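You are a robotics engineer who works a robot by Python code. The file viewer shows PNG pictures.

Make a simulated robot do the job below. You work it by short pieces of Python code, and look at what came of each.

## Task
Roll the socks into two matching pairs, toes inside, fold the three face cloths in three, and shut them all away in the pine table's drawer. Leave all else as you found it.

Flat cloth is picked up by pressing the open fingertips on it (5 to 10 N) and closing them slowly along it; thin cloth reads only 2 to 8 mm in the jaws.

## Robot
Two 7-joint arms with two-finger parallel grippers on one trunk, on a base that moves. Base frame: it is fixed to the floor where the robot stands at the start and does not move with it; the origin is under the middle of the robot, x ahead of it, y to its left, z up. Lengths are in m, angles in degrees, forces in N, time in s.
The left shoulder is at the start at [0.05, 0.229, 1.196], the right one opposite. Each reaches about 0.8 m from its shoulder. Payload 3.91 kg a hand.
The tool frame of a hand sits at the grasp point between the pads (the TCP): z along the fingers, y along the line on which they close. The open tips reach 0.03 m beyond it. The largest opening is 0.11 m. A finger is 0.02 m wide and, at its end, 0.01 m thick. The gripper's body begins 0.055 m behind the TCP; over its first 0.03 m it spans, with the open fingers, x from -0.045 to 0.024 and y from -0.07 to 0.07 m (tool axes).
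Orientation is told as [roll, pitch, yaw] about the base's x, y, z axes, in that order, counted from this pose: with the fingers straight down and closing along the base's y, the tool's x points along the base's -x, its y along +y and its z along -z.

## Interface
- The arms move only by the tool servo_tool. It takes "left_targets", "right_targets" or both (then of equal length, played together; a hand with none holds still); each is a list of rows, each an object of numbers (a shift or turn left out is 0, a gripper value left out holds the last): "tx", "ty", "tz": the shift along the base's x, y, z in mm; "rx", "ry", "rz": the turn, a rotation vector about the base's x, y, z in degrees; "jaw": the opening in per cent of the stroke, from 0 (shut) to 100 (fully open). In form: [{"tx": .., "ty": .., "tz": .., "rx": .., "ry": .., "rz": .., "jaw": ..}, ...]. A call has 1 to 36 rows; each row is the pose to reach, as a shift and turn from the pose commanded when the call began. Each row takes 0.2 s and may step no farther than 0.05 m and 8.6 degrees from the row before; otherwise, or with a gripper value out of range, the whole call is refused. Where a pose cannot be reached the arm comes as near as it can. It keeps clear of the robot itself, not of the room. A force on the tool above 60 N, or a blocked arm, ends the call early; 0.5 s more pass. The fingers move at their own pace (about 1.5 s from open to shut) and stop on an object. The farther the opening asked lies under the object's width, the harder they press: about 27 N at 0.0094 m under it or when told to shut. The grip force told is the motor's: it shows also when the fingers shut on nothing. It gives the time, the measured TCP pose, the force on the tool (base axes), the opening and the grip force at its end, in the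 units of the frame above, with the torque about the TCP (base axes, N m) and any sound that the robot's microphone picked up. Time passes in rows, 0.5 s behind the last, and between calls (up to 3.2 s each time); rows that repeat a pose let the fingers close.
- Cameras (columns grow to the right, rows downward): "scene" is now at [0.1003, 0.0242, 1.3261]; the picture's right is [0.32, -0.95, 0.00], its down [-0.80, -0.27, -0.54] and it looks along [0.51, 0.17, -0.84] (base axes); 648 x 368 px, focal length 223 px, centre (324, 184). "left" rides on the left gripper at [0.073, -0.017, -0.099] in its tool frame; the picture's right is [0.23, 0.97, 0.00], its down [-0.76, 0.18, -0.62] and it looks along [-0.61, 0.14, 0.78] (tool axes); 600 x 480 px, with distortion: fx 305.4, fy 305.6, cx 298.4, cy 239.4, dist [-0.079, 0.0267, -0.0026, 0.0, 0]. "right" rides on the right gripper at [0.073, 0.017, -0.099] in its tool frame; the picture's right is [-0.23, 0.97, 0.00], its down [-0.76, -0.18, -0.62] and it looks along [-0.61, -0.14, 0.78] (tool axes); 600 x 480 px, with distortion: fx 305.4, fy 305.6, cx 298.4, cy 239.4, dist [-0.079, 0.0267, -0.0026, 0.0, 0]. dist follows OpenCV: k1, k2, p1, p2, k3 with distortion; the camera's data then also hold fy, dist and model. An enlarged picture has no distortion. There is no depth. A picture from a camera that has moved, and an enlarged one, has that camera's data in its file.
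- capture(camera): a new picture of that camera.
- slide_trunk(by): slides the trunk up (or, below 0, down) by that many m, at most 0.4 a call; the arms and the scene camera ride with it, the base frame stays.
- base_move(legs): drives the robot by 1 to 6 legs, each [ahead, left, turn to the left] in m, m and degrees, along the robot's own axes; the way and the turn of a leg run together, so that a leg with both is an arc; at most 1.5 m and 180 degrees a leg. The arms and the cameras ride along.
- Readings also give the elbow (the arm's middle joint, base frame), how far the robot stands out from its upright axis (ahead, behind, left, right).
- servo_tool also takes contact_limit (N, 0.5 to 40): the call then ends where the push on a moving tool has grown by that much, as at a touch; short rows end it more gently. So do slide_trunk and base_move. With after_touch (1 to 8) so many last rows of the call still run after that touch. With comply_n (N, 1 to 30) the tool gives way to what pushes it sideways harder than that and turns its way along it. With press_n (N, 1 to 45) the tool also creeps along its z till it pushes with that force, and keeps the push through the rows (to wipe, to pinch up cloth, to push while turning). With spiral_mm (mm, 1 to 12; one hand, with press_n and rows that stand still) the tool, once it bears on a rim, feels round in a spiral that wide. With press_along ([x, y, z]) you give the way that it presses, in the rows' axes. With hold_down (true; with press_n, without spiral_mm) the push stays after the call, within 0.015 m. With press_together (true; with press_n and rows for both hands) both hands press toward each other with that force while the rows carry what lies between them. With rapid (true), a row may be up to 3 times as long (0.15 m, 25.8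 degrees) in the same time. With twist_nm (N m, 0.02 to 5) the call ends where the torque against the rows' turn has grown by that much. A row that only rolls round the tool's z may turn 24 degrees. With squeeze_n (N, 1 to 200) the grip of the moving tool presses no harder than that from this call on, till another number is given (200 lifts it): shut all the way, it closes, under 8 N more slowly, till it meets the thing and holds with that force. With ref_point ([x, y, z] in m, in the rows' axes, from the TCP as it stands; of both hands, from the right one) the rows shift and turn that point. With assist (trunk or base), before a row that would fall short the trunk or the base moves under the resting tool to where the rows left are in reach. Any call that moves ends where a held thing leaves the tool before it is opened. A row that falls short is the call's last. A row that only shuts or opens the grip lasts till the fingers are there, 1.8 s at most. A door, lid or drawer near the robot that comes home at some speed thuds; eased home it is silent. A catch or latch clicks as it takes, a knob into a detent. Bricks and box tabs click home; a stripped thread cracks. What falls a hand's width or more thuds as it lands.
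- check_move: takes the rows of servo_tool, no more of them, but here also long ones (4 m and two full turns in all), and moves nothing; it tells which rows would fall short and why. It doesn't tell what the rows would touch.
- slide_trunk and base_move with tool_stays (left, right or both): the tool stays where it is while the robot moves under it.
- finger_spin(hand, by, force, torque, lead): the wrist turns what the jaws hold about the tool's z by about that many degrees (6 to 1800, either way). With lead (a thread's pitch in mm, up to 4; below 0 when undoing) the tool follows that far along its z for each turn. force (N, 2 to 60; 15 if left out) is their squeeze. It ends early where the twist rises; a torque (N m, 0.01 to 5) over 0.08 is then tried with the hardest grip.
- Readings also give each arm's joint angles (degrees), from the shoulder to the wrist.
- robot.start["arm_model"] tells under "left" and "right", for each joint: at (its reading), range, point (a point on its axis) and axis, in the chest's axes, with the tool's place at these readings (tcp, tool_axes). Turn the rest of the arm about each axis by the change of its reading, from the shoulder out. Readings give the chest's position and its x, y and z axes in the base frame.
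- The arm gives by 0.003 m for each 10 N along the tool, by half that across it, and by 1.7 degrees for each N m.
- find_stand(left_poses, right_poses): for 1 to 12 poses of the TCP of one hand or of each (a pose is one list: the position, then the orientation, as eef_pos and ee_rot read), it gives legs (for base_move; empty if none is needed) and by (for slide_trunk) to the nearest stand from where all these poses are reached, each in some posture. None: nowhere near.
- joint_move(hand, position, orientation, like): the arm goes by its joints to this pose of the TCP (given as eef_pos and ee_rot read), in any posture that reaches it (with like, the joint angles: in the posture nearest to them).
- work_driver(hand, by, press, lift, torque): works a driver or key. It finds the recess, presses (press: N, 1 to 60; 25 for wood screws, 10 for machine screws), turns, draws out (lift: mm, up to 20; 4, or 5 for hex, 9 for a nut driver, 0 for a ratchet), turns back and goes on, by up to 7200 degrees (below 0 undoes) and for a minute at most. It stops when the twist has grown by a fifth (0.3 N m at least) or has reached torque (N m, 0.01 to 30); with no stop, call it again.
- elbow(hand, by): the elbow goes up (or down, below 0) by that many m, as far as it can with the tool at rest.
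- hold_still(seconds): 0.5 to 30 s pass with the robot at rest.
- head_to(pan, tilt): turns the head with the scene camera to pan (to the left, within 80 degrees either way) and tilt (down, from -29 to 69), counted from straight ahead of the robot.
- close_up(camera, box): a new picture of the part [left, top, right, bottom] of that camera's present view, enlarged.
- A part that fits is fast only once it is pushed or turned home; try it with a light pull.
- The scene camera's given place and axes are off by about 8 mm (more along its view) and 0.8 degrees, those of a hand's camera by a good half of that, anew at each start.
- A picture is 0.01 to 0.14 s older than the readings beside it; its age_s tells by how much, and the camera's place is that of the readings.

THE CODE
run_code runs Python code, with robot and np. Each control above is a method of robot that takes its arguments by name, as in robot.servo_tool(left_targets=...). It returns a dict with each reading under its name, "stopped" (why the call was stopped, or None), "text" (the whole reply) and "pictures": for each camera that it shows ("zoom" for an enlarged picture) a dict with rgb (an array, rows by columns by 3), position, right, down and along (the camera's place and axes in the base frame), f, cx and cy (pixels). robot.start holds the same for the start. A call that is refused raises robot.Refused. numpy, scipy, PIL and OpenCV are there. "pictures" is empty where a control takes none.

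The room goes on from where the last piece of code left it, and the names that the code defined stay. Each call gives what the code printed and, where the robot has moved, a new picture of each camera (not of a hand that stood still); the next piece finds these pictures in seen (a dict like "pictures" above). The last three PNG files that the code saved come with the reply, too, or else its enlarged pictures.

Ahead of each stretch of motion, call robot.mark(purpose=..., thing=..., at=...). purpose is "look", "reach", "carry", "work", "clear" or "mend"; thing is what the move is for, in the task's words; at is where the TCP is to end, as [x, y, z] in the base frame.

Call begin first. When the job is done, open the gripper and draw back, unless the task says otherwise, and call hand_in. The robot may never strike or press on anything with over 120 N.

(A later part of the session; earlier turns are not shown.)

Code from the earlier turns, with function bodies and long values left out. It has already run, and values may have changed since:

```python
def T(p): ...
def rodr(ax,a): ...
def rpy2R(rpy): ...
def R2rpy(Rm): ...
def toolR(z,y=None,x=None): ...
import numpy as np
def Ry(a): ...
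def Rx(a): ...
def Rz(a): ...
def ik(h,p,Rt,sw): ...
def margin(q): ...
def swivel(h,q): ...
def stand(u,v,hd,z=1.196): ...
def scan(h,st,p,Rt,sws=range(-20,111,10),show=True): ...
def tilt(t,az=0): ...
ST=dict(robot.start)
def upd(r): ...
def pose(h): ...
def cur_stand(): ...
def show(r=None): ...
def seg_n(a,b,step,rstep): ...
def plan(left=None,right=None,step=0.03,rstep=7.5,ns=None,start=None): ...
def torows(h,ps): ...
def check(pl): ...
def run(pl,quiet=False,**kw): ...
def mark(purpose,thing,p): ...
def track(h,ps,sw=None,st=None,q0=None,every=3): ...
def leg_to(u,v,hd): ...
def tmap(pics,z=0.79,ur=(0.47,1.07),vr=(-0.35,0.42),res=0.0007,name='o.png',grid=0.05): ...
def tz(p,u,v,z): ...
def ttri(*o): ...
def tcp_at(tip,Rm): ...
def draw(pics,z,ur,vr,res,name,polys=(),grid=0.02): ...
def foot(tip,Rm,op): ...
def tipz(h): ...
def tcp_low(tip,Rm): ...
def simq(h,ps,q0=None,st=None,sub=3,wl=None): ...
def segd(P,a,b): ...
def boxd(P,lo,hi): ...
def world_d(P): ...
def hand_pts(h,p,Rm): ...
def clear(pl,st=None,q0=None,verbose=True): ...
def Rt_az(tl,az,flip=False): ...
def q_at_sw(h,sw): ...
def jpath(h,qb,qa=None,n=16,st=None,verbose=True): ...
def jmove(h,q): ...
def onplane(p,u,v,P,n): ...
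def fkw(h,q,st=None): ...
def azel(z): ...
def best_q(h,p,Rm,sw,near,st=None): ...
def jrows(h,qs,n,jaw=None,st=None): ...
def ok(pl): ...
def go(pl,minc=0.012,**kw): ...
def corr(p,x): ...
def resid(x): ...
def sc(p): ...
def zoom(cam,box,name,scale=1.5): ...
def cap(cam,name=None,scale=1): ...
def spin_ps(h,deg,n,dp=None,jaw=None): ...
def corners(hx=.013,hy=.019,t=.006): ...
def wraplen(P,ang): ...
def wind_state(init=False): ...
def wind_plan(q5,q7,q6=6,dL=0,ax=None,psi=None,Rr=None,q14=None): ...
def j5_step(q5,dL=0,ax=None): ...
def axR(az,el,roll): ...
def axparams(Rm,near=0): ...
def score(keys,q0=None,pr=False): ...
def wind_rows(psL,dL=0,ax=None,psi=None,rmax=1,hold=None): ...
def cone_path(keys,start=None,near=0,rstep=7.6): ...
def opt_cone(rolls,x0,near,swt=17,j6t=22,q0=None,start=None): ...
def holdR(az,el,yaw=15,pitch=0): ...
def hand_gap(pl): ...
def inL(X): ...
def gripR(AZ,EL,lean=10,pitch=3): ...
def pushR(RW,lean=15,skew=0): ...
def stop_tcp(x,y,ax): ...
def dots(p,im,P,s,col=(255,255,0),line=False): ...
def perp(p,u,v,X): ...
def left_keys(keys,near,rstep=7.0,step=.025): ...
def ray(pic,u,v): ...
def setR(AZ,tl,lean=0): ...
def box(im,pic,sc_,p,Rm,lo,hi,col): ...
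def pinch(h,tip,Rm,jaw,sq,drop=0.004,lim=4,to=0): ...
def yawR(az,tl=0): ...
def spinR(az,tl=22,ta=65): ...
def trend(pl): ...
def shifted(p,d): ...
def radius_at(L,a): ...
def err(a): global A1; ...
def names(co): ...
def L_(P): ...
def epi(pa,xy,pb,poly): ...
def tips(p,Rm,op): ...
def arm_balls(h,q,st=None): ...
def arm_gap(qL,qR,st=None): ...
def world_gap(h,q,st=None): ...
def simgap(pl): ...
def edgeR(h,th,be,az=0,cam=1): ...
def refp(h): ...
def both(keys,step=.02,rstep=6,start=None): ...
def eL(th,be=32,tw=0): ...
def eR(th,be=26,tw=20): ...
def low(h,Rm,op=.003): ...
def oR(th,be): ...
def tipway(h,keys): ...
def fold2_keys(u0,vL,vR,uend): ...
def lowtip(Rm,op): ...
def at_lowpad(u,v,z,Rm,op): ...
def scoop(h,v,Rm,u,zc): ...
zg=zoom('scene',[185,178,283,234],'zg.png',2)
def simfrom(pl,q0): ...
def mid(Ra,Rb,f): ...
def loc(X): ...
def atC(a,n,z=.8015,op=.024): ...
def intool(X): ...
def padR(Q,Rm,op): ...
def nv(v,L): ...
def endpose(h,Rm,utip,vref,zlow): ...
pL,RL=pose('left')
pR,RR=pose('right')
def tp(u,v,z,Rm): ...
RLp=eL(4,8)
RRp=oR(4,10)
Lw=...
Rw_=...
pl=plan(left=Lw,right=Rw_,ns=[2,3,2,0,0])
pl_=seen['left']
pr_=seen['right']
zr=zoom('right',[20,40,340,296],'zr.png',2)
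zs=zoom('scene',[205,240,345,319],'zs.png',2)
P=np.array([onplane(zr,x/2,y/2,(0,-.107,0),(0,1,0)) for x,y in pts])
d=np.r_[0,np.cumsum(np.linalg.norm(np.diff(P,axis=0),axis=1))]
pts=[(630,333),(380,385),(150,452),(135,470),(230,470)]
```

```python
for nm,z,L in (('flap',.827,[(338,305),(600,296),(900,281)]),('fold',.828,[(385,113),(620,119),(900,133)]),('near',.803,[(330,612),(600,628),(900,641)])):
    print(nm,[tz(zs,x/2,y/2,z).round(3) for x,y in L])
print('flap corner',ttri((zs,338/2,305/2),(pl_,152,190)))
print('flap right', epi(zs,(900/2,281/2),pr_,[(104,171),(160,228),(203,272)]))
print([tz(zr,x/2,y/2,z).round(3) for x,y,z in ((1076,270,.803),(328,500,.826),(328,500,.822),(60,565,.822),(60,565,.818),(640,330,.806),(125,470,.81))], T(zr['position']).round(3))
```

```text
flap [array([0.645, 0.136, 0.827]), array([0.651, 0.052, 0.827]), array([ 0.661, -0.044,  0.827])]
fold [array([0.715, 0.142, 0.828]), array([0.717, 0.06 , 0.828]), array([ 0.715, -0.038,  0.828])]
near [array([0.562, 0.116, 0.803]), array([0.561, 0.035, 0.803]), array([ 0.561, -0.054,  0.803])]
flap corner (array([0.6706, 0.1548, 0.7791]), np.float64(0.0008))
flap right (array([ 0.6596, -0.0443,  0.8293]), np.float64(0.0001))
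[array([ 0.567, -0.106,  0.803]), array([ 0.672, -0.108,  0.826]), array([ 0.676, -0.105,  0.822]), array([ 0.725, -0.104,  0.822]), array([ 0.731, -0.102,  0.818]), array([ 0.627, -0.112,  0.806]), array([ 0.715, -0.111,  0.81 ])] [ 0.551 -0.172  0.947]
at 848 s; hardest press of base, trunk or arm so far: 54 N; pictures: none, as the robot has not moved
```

```python
def lowp(u,v,zl,Rm,op):
    p=tcp_at((u,v,0),Rm); p[2]=zl-lowtip(Rm,op)[2]; return p
a=lowp(.5775,.108,.802,RLp,.031); b=lowp(.5775,-.078,.805,RRp,.031)
r=run(plan(left=[(a,RLp,28)],right=[(b,RRp,28)],step=.012),quiet=True)
print(tipz('left'),tipz('right'),ST['left_wrist_force'],ST['right_wrist_force'])
r=run(plan(left=[(a,RLp,28)],right=[(b,RRp,28)],ns=[3]),press_n=4,press_along=[0,0,-1])
print(tipz('left'),tipz('right'))
zr=zoom('right',[170,60,420,260],'zr.png',2); zl=zoom('left',[180,90,430,290],'zl.png',2)
```

```text
0.8011447936455903 0.8052349655398522 [-0.4, -0.2, -0.2] [-1.7, 0.1, -1.3]
left p [0.5752 0.1116 0.8318] z [ 0.07 -0.13 -0.99] x [-0.01 -0.99  0.13] open 0.0313 grip 0.0 F [ 0.1 -0.1  1.8] q [ 12  14 -20  94  24 -94 101] E [0.267 0.185 0.986] sw 21
right p [ 0.5754 -0.083   0.8366] z [ 0.07  0.17 -0.98] x [ 0.02 -0.99 -0.17] open 0.0316 grip 0.1 F [-1.8 -0.8  7.7] q [ 46  22 -84  94  46 -72  -8] E [ 0.509 -0.406  1.076] sw 66
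t 850.1 chest [ 0.1903 -0.1307  1.2785] hd [0.2177, -0.0772, 25.6] out [0.48, 0.3, 0.36, 0.39]
  > left joints allow a turn about the tool's z of: [310.0, -70.0]
  > right joints allow a turn about the tool's z of: [210.0, -200.0]
  > hardest press of base, trunk or arm so far: 54 N
  > stops so far: 1
0.7989084635223274 0.8036749375919262
at 850 s; hardest press of base, trunk or arm so far: 54 N; pictures: scene, right, left, zr.png, zl.png
```

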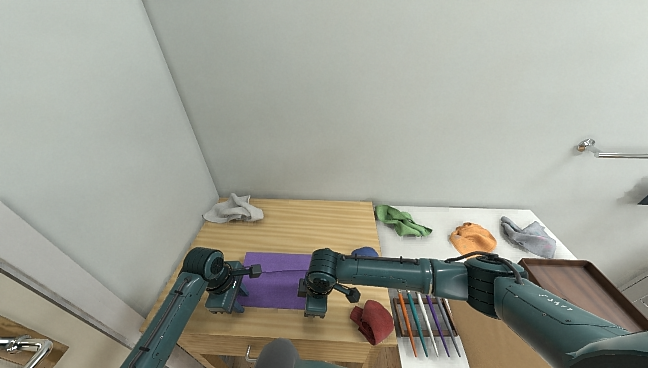

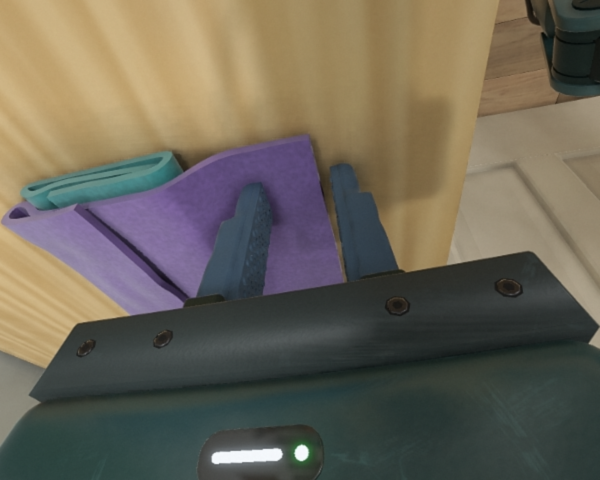

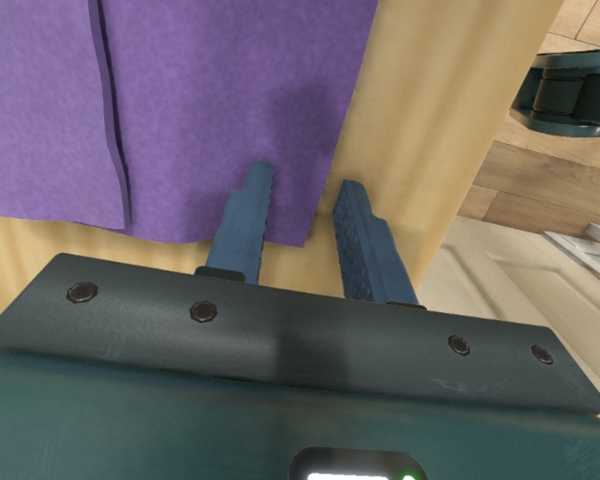

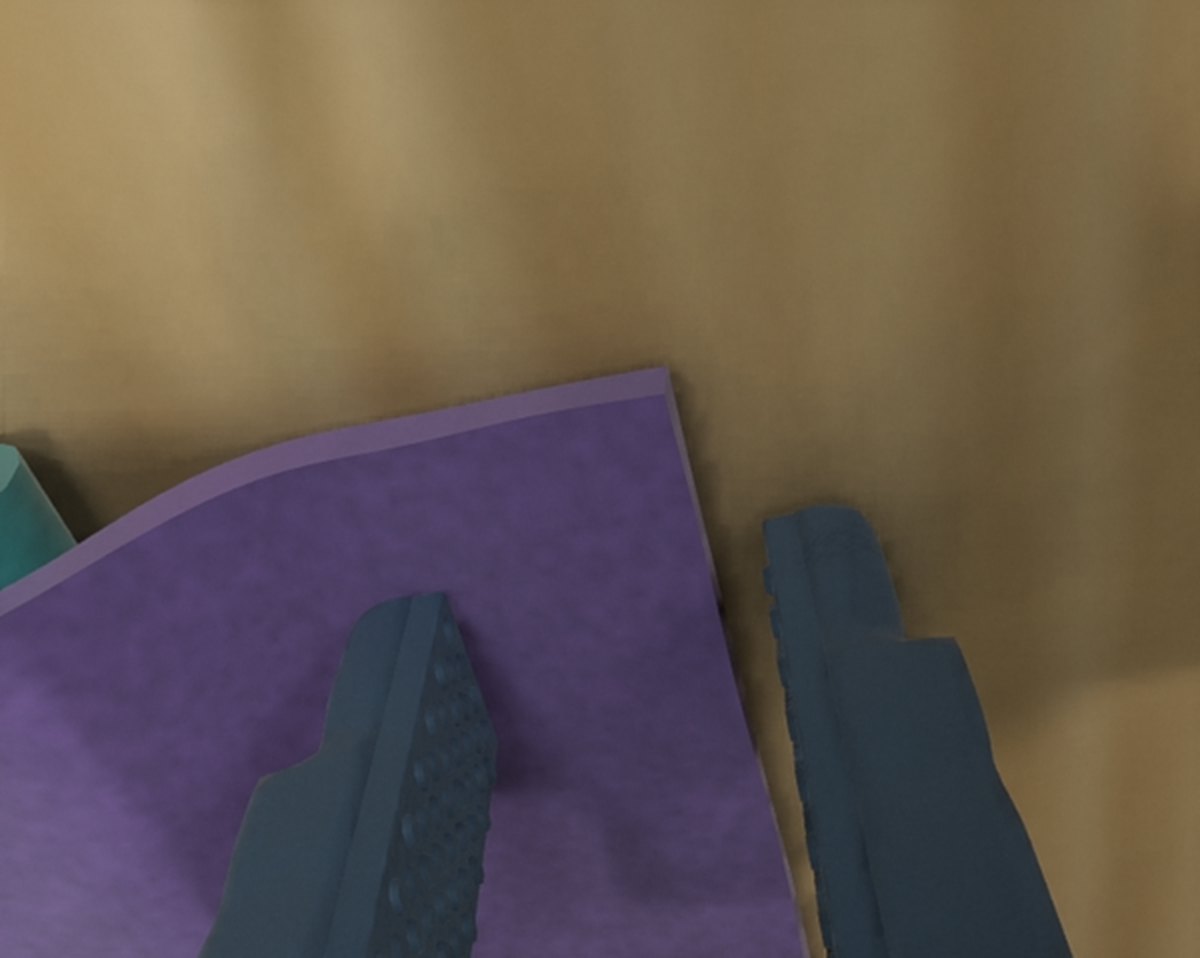

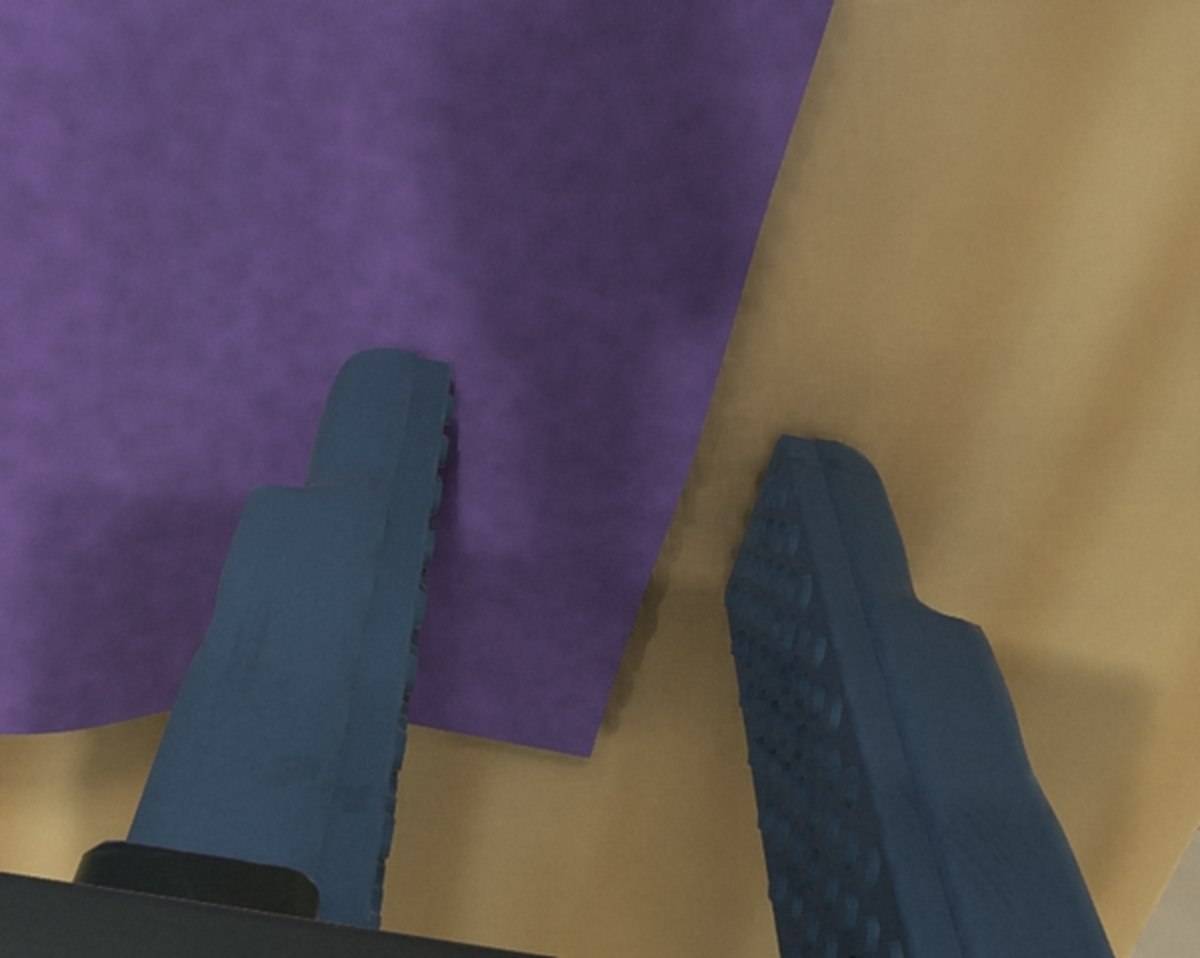

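```python
pL,RL=pose('left'); pR,RR=pose('right')
pl=plan(left=[(pL+[.010,0,-.0008],RL,5),(None,None,0),(None,None,0)],right=[(pR+[.010,0,.0003],RR,5),(None,None,0),(None,None,0)],ns=[6,1,2])
mark('work','purple face cloth',(.685,.108,.87))
r=run(pl,squeeze_n=14)
zr=zoom('right',[170,60,420,260],'zr.png',2); zl=zoom('left',[180,90,430,290],'zl.png',2)
```

```text
left p [0.5856 0.1115 0.832 ] z [ 0.07 -0.14 -0.99] x [-0.02 -0.99  0.14] open 0.0043 grip 14.2 F [-1.4 -0.9  6. ] q [ 14  13 -20  91  24 -94 100] E [0.277 0.183 0.988] sw 21
right p [ 0.5861 -0.0826  0.837 ] z [ 0.07  0.17 -0.98] x [ 0.02 -0.98 -0.17] open 0.0046 grip 14.2 F [-2.1  0.9  6.5] q [ 47  22 -83  92  47 -71 -10] E [ 0.511 -0.404  1.079] sw 66
t 852.6 chest [ 0.1899 -0.1307  1.2784] hd [0.2177, -0.0772, 25.6] out [0.49, 0.3, 0.36, 0.39]
  > left_mean force: [-0.91, -0.55, 5.13]
  > right_mean force: [-1.61, 0.48, 5.12]
  > left joints allow a turn about the tool's z of: [300.0, -70.0]
  > right joints allow a turn about the tool's z of: [220.0, -190.0]
  > hardest press of base, trunk or arm so far: 54 N
  > stops so far: 1
at 853 s; hardest press of base, trunk or arm so far: 54 N; pictures: scene, right, left, zr.png, zl.png
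```

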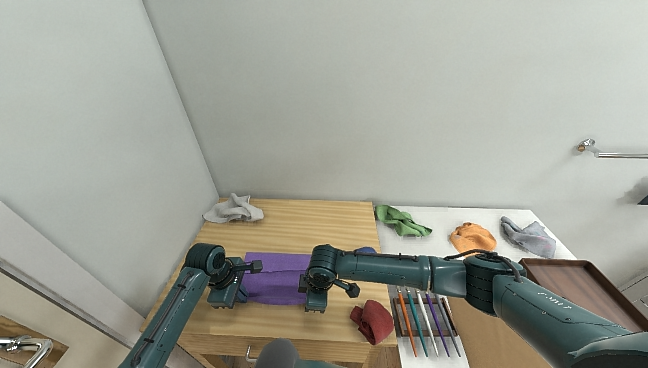

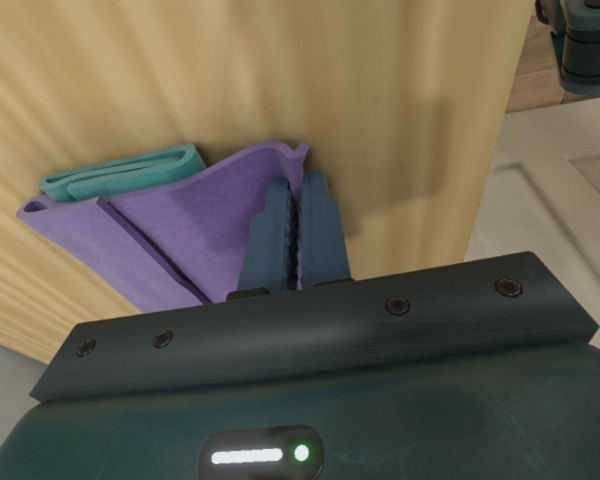

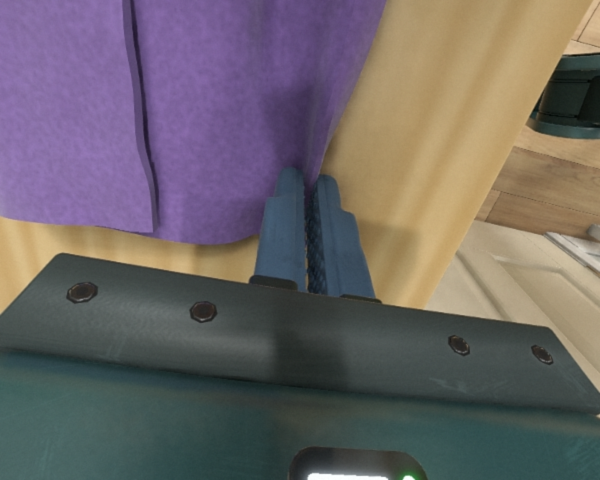

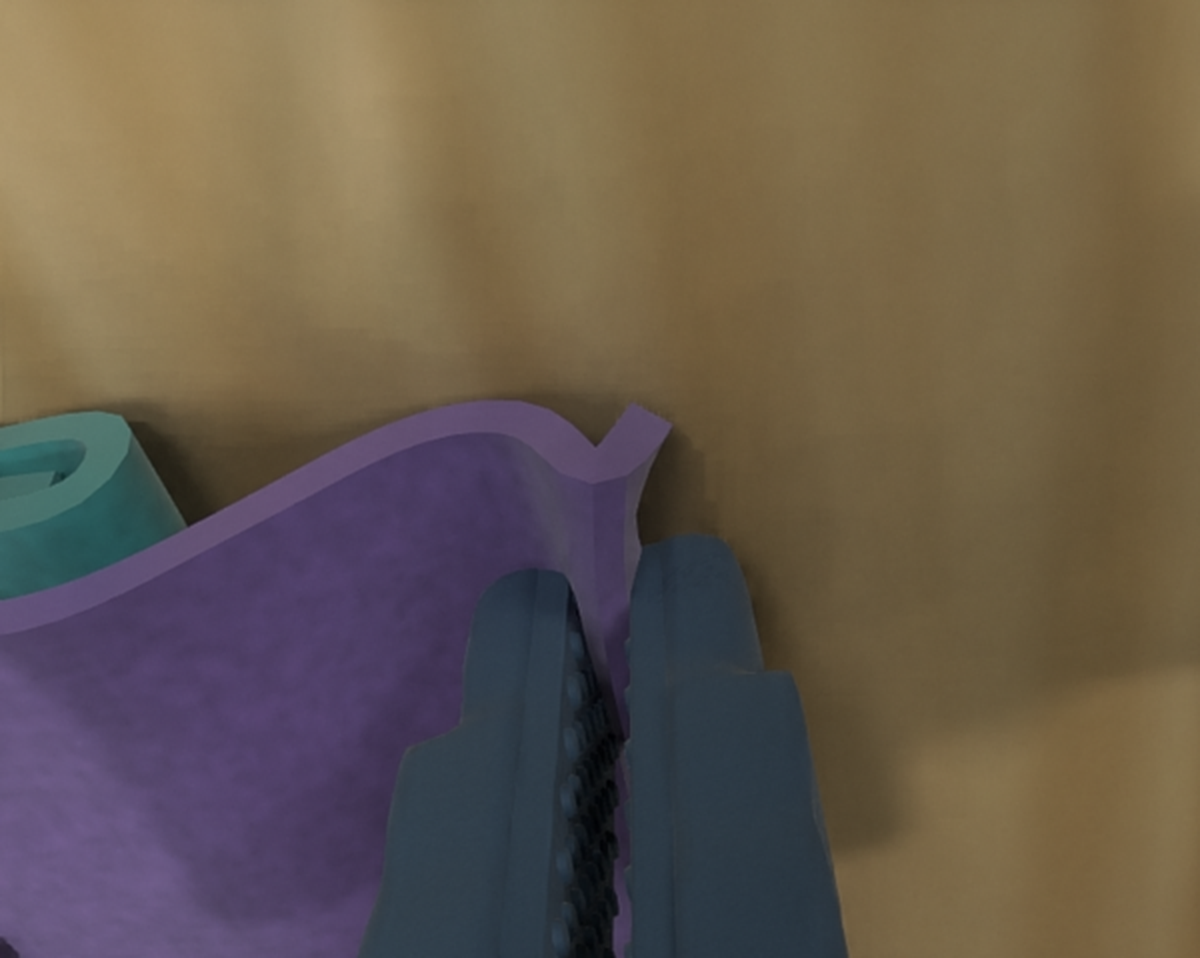

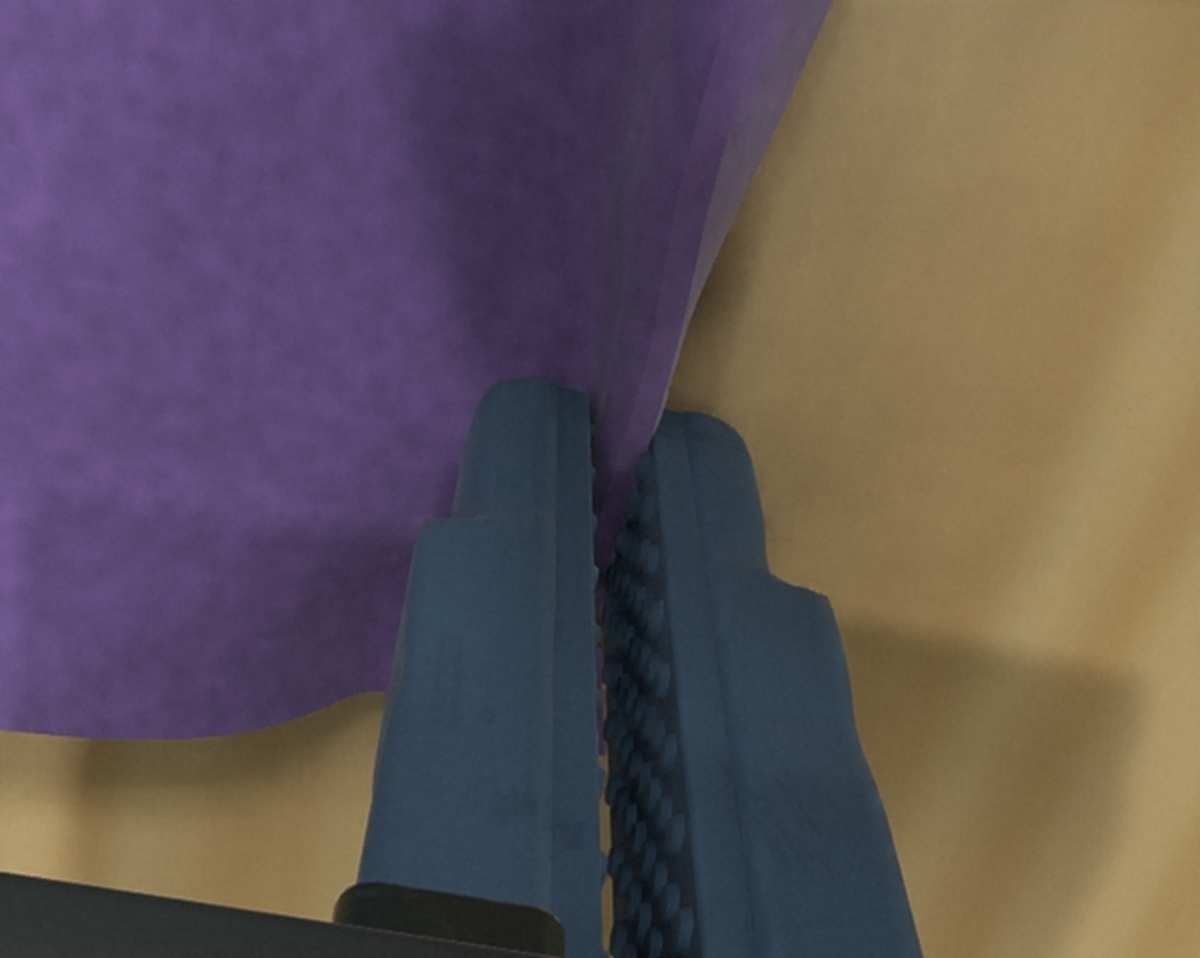

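```python
arc=[(.590,.82,4),(.598,.848,5),(.620,.873,4),(.648,.881,1),(.672,.872,-4),(.682,.855,-8)]
pl=plan(left=[(tp(u,.108,z,eL(t,8)),eL(t,8),0) for u,z,t in arc],right=[(tp(u,-.078,z+.003,oR(t,10)),oR(t,10),0) for u,z,t in arc],step=.014)
simgap(pl); hand_gap(pl)
r=go(pl,minc=.03)
zr=zoom('right',[130,40,470,312],'zr.png',2)
```

```text
left clear (0.075, 'upper', 'lever', 4) margin 9 err 0.000 end q [  42    5  -21   57   27 -103   97] E [0.41 0.16 1.06]
  right clear (0.089, 'body', 'table', 0) margin 36 err 0.000 end q [ 57  15 -74  66  70 -79 -32] E [ 0.54 -0.36  1.12]
  arm gap 0.042 at 0
hand gap 0.06 0
  left clear (0.075, 'upper', 'lever', 4) margin 9 err 0.000 end q [  42    5  -21   57   27 -103   97] E [0.41 0.16 1.06]
  right clear (0.089, 'body', 'table', 0) margin 36 err 0.000 end q [ 57  15 -74  66  70 -79 -32] E [ 0.54 -0.36  1.12]
16 rows; every row is in reach
left p [0.686  0.1128 0.882 ] z [-0.14 -0.14 -0.98] x [ 0.03 -0.99  0.14] open 0.0043 grip 14.2 F [-0.  -2.3 -0.1] q [  41    4  -20   57   26 -103   97] E [0.412 0.158 1.058] sw 18
right p [ 0.6861 -0.0836  0.8844] z [-0.14  0.17 -0.97] x [-0.03 -0.98 -0.17] open 0.0046 grip 13.9 F [-1.1  2.7 -1.2] q [ 56  15 -73  66  70 -79 -32] E [ 0.544 -0.362  1.114] sw 66
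t 856.5 chest [ 0.1909 -0.1303  1.2783] hd [0.2177, -0.0772, 25.6] out [0.61, 0.3, 0.31, 0.36]
  > left joints allow a turn about the tool's z of: [280.0, -100.0]
  > right joints allow a turn about the tool's z of: [240.0, -140.0]
  > hardest press of base, trunk or arm so far: 54 N
  > stops so far: 1
at 857 s; hardest press of base, trunk or arm so far: 54 N; pictures: scene, right, left, zr.png
```

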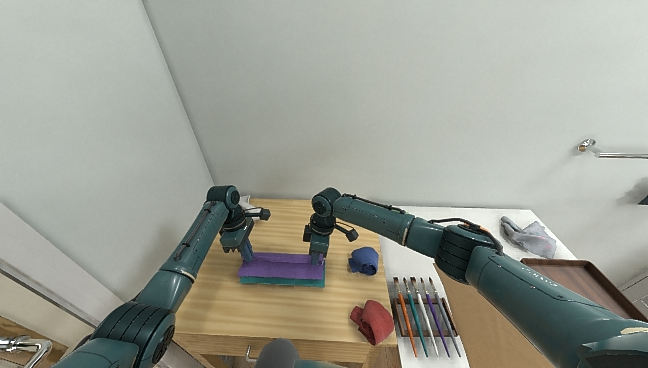

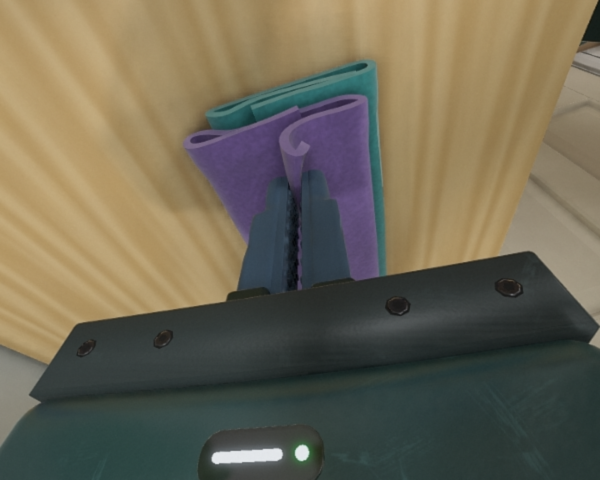

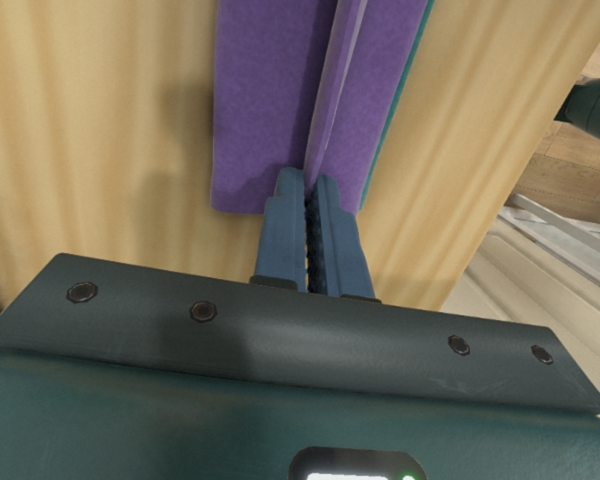

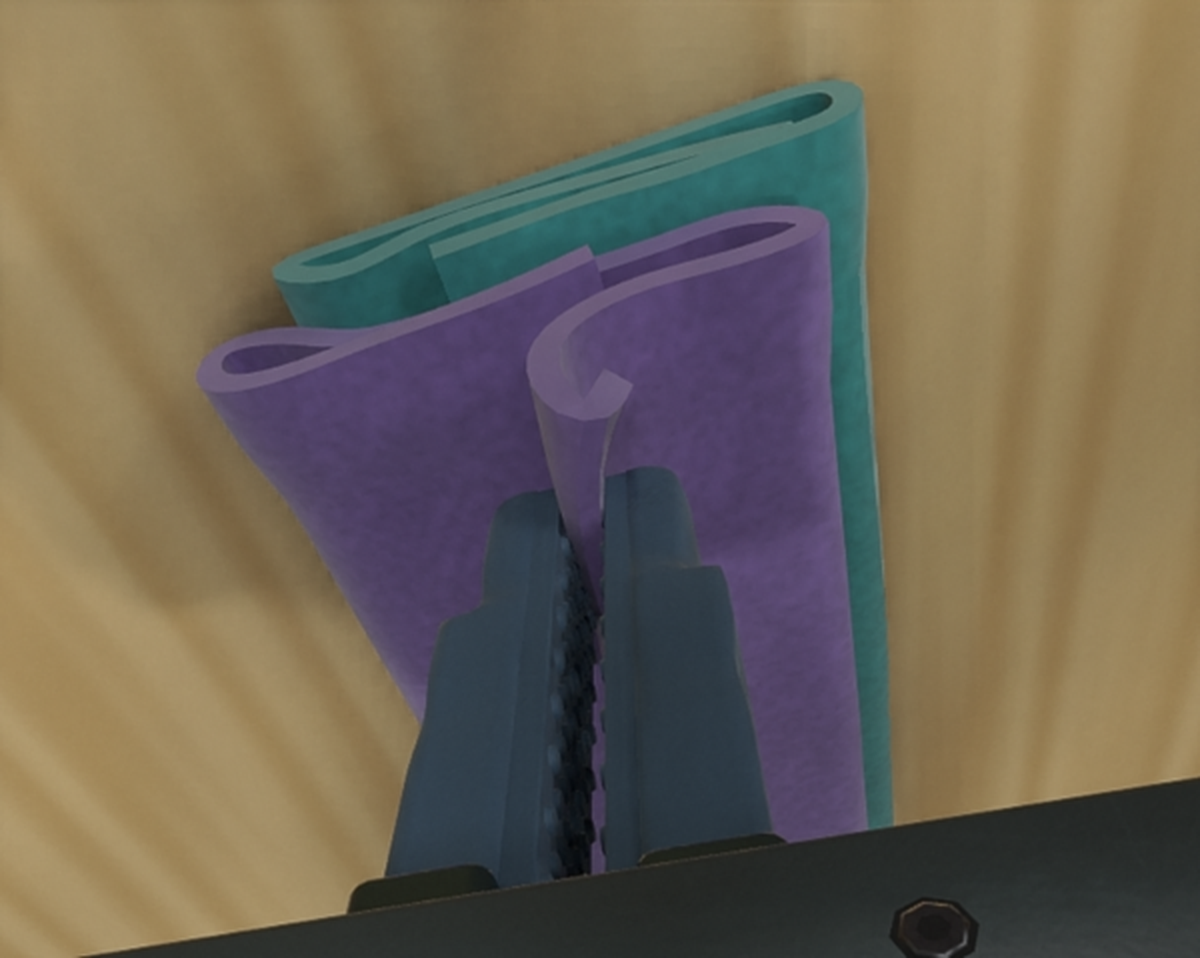

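```python
pl_=seen['left']; pr_=seen['right']
print('R near fold',[tz(zr,x/2,y/2,.828).round(3) for x,y in ((828,225),(832,400),(866,820))],'teal',[tz(zr,x/2,y/2,.809).round(3) for x,y in ((863,100),(892,820),(273,272))],'far',tz(zr,198/2,375/2,.82).round(3))
print('L near fold',[tz(pl_,x,y,.83).round(3) for x,y in ((356,210),(375,150),(427,0))],'far',[tz(pl_,x,y,.822).round(3) for x,y in ((211,205),(218,0))])
pts=[(828,225),(790,243),(700,267),(610,297),(555,330),(540,370),(560,405),(595,408),(620,378)]
P=np.array([onplane(zr,x/2,y/2,(0,-.105,0),(0,1,0)) for x,y in pts]); d=np.r_[0,np.cumsum(np.linalg.norm(np.diff(P,axis=0),axis=1))]
for p,s in zip(P,d): print(p.round(4),round(s,3))
zl=zoom('left',[180,40,460,264],'zl.png',2); zs=zoom('scene',[222,235,342,303],'zs.png',2)
```

```text
R near fold [array([ 0.637, -0.102,  0.828]), array([ 0.638, -0.073,  0.828]), array([0.636, 0.051, 0.828])] teal [array([ 0.624, -0.109,  0.809]), array([0.623, 0.085, 0.809]), array([ 0.717, -0.111,  0.809])] far [ 0.731 -0.105  0.82 ]
L near fold [array([0.638, 0.121, 0.83 ]), array([0.639, 0.084, 0.83 ]), array([0.639, 0.014, 0.83 ])] far [array([0.722, 0.134, 0.822]), array([0.729, 0.037, 0.822])]
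[ 0.639  -0.105   0.8349] 0.0
[ 0.6448 -0.105   0.8365] 0.006
[ 0.6571 -0.105   0.8354] 0.018
[ 0.67   -0.105   0.8358] 0.031
[ 0.6785 -0.105   0.84  ] 0.041
[ 0.6819 -0.105   0.8488] 0.05
[ 0.6808 -0.105   0.8581] 0.06
[ 0.6769 -0.105   0.8611] 0.065
[ 0.6727 -0.105   0.8563] 0.071
at 857 s; hardest press of base, trunk or arm so far: 54 N; pictures: zl.png, zs.png
```

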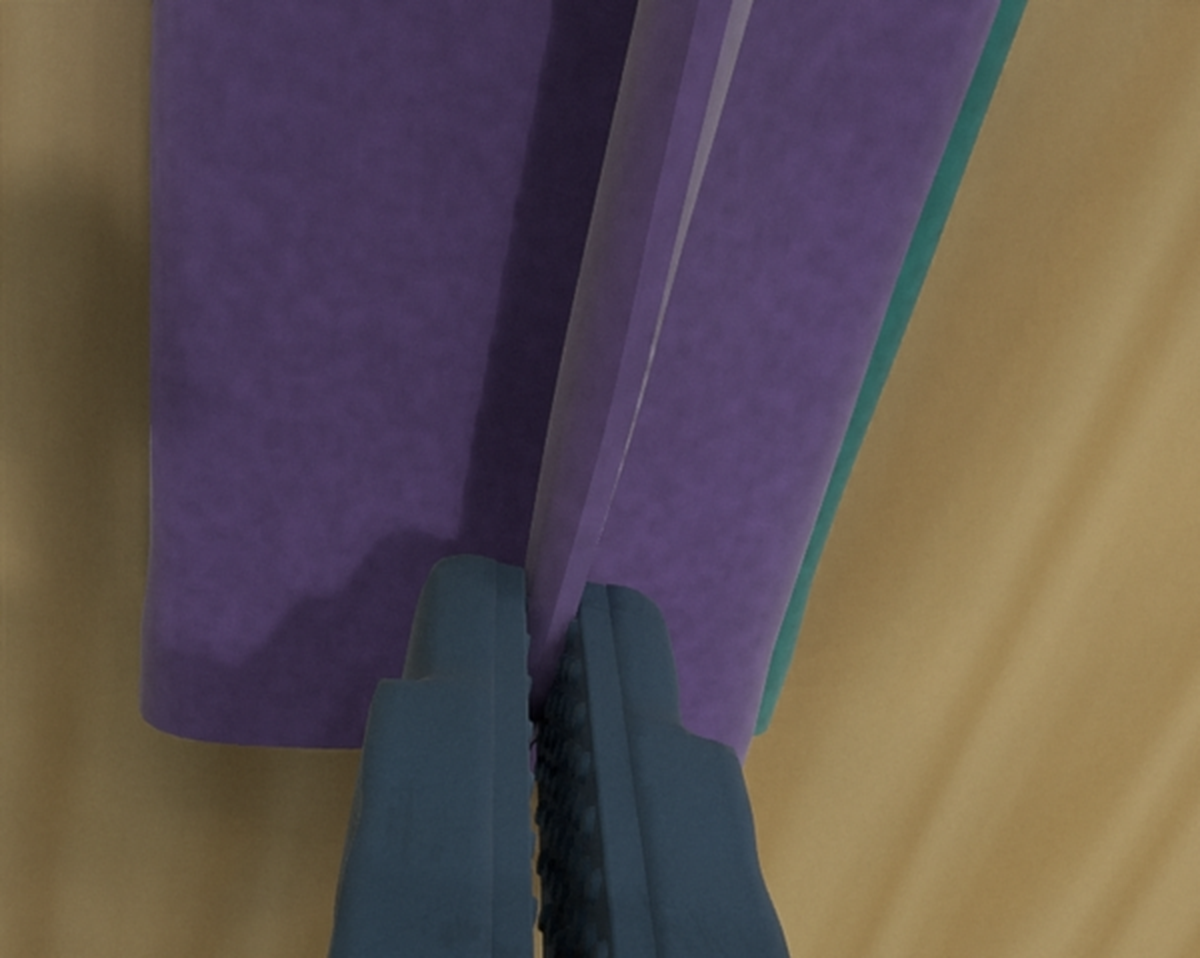

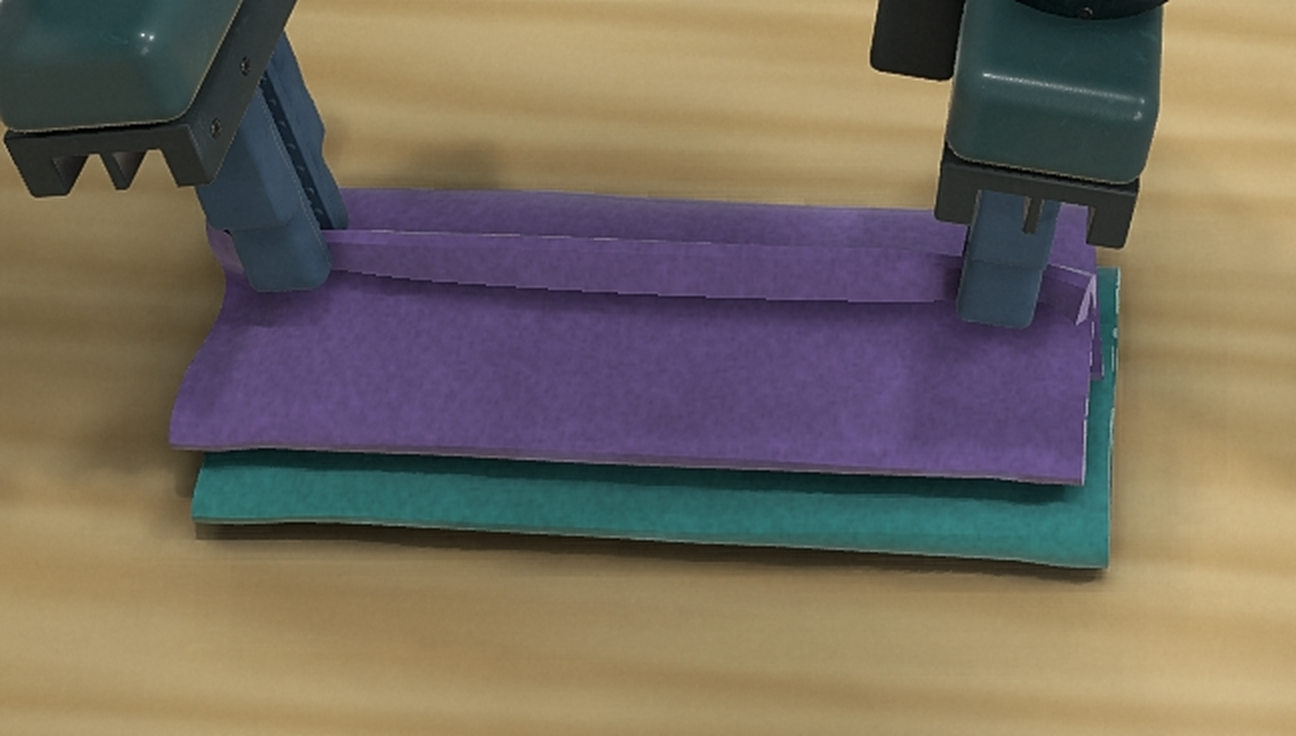

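```python
RLe=eL(-8,8); RRe=oR(-8,10)
Lw=[(tp(.694,.108,.843,RLe),RLe,0),(tp(.708,.108,.843,RLe),RLe,28),(tp(.730,.108,.843,RLe),RLe,30),(tp(.742,.11,.86,eL(-4,8)),eL(-4,8),30),(tp(.742,.115,.895,eL(4,8)),eL(4,8),30)]
Rw_=[(tp(.698,-.078,.845,RRe),RRe,0),(tp(.712,-.078,.845,RRe),RRe,28),(tp(.734,-.078,.845,RRe),RRe,30),(tp(.745,-.08,.862,oR(-4,10)),oR(-4,10),30),(tp(.742,-.085,.897,oR(4,10)),oR(4,10),30)]
pl=plan(left=Lw,right=Rw_,ns=[3,4,3,2,2]); simgap(pl)
r=go(pl,minc=.03)
zr=zoom('right',[200,40,540,312],'zr.png',2); zs=zoom('scene',[222,235,342,303],'zs.png',2)
```

```text
left clear (0.109, 'body', 'table', 2) margin 13 err 0.001 end q [ 46   4 -20  58  25 -96  95] E [0.43 0.16 1.08]
  right clear (0.113, 'body', 'table', 2) margin 30 err 0.001 end q [ 62  17 -74  69  64 -76 -32] E [ 0.56 -0.37  1.14]
  arm gap 0.042 at 9
  left clear (0.109, 'body', 'table', 2) margin 13 err 0.001 end q [ 46   4 -20  58  25 -96  95] E [0.43 0.16 1.08]
  right clear (0.113, 'body', 'table', 2) margin 30 err 0.001 end q [ 62  17 -74  69  64 -76 -32] E [ 0.56 -0.37  1.14]
14 rows; every row is in reach
left p [0.7394 0.1195 0.9244] z [ 0.07 -0.13 -0.99] x [-0.01 -0.99  0.13] open 0.0334 grip 0.2 F [-0.2 -0.1  0.1] q [ 46   5 -21  58  26 -96  96] E [0.428 0.164 1.075] sw 19
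right p [ 0.7391 -0.0906  0.9261] z [ 0.07  0.17 -0.98] x [ 0.01 -0.98 -0.17] open 0.0336 grip 0.1 F [-1.2  1.  -1.4] q [ 62  17 -75  69  65 -76 -31] E [ 0.559 -0.371  1.141] sw 69
t 860.0 chest [ 0.1911 -0.1303  1.2773] hd [0.2177, -0.0772, 25.6] out [0.64, 0.3, 0.31, 0.37]
  > left joints allow a turn about the tool's z of: [280.0, -100.0]
  > right joints allow a turn about the tool's z of: [240.0, -140.0]
  > hardest press of base, trunk or arm so far: 54 N
  > stops so far: 1
at 860 s; hardest press of base, trunk or arm so far: 54 N; pictures: scene, right, left, zr.png, zs.png
```

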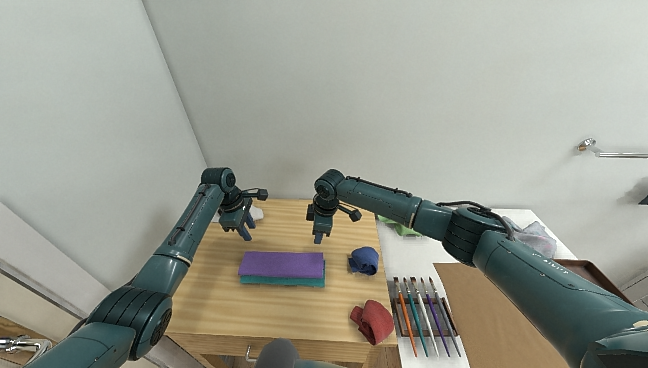

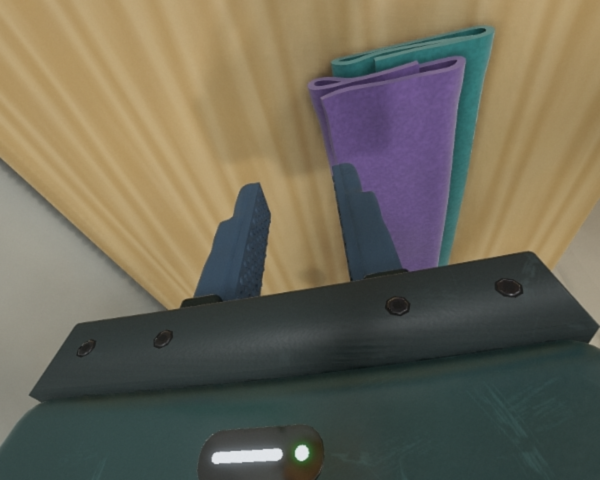

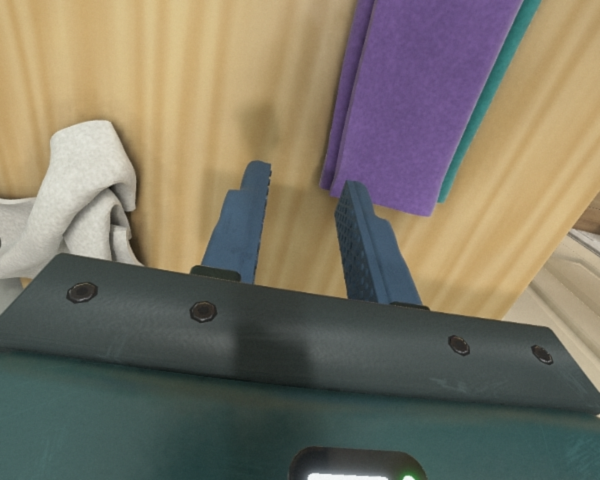

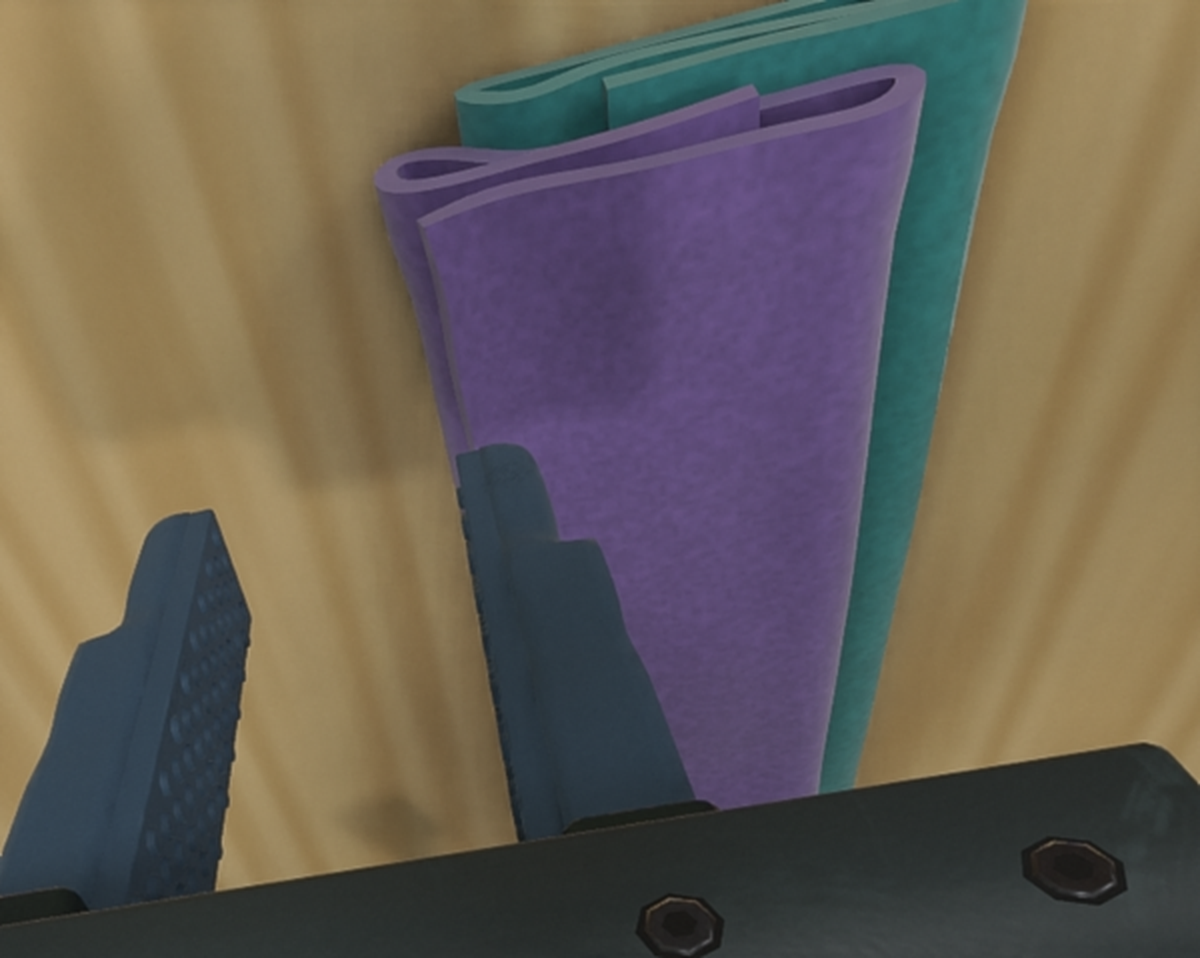

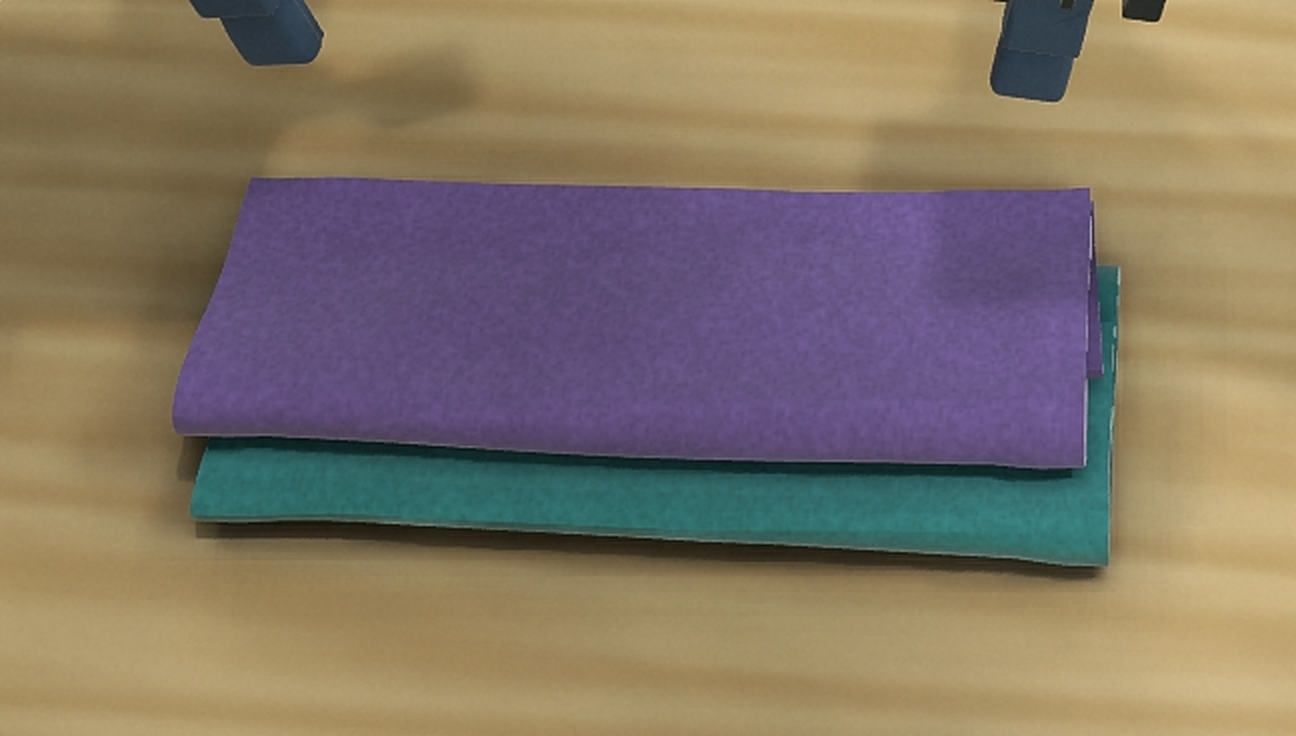

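```python
zl=zoom('left',[0,105,200,265],'zl.png',2)
zs=zoom('scene',[190,180,280,231],'zs.png',2)
print(T(zl['position']).round(3))
for nm,xy,z in (('G1',(232,490),.825),('G2',(858,226),.85),('G3',(780,570),.805),('G4',(680,550),.805),('right end',(1035,520),.815),('fold',(715,532),.83),('front',(450,595),.805)):
    print(nm,tz(zg,xy[0]/2,xy[1]/2,z).round(3))
```

```text
[0.749 0.059 1.033]
G1 [0.871 0.363 0.825]
G2 [0.965 0.203 0.85 ]
G3 [0.865 0.205 0.805]
G4 [0.871 0.236 0.805]
right end [0.878 0.132 0.815]
fold [0.856 0.215 0.83 ]
front [0.851 0.296 0.805]
at 860 s; hardest press of base, trunk or arm so far: 54 N; pictures: zl.png, zs.png
```

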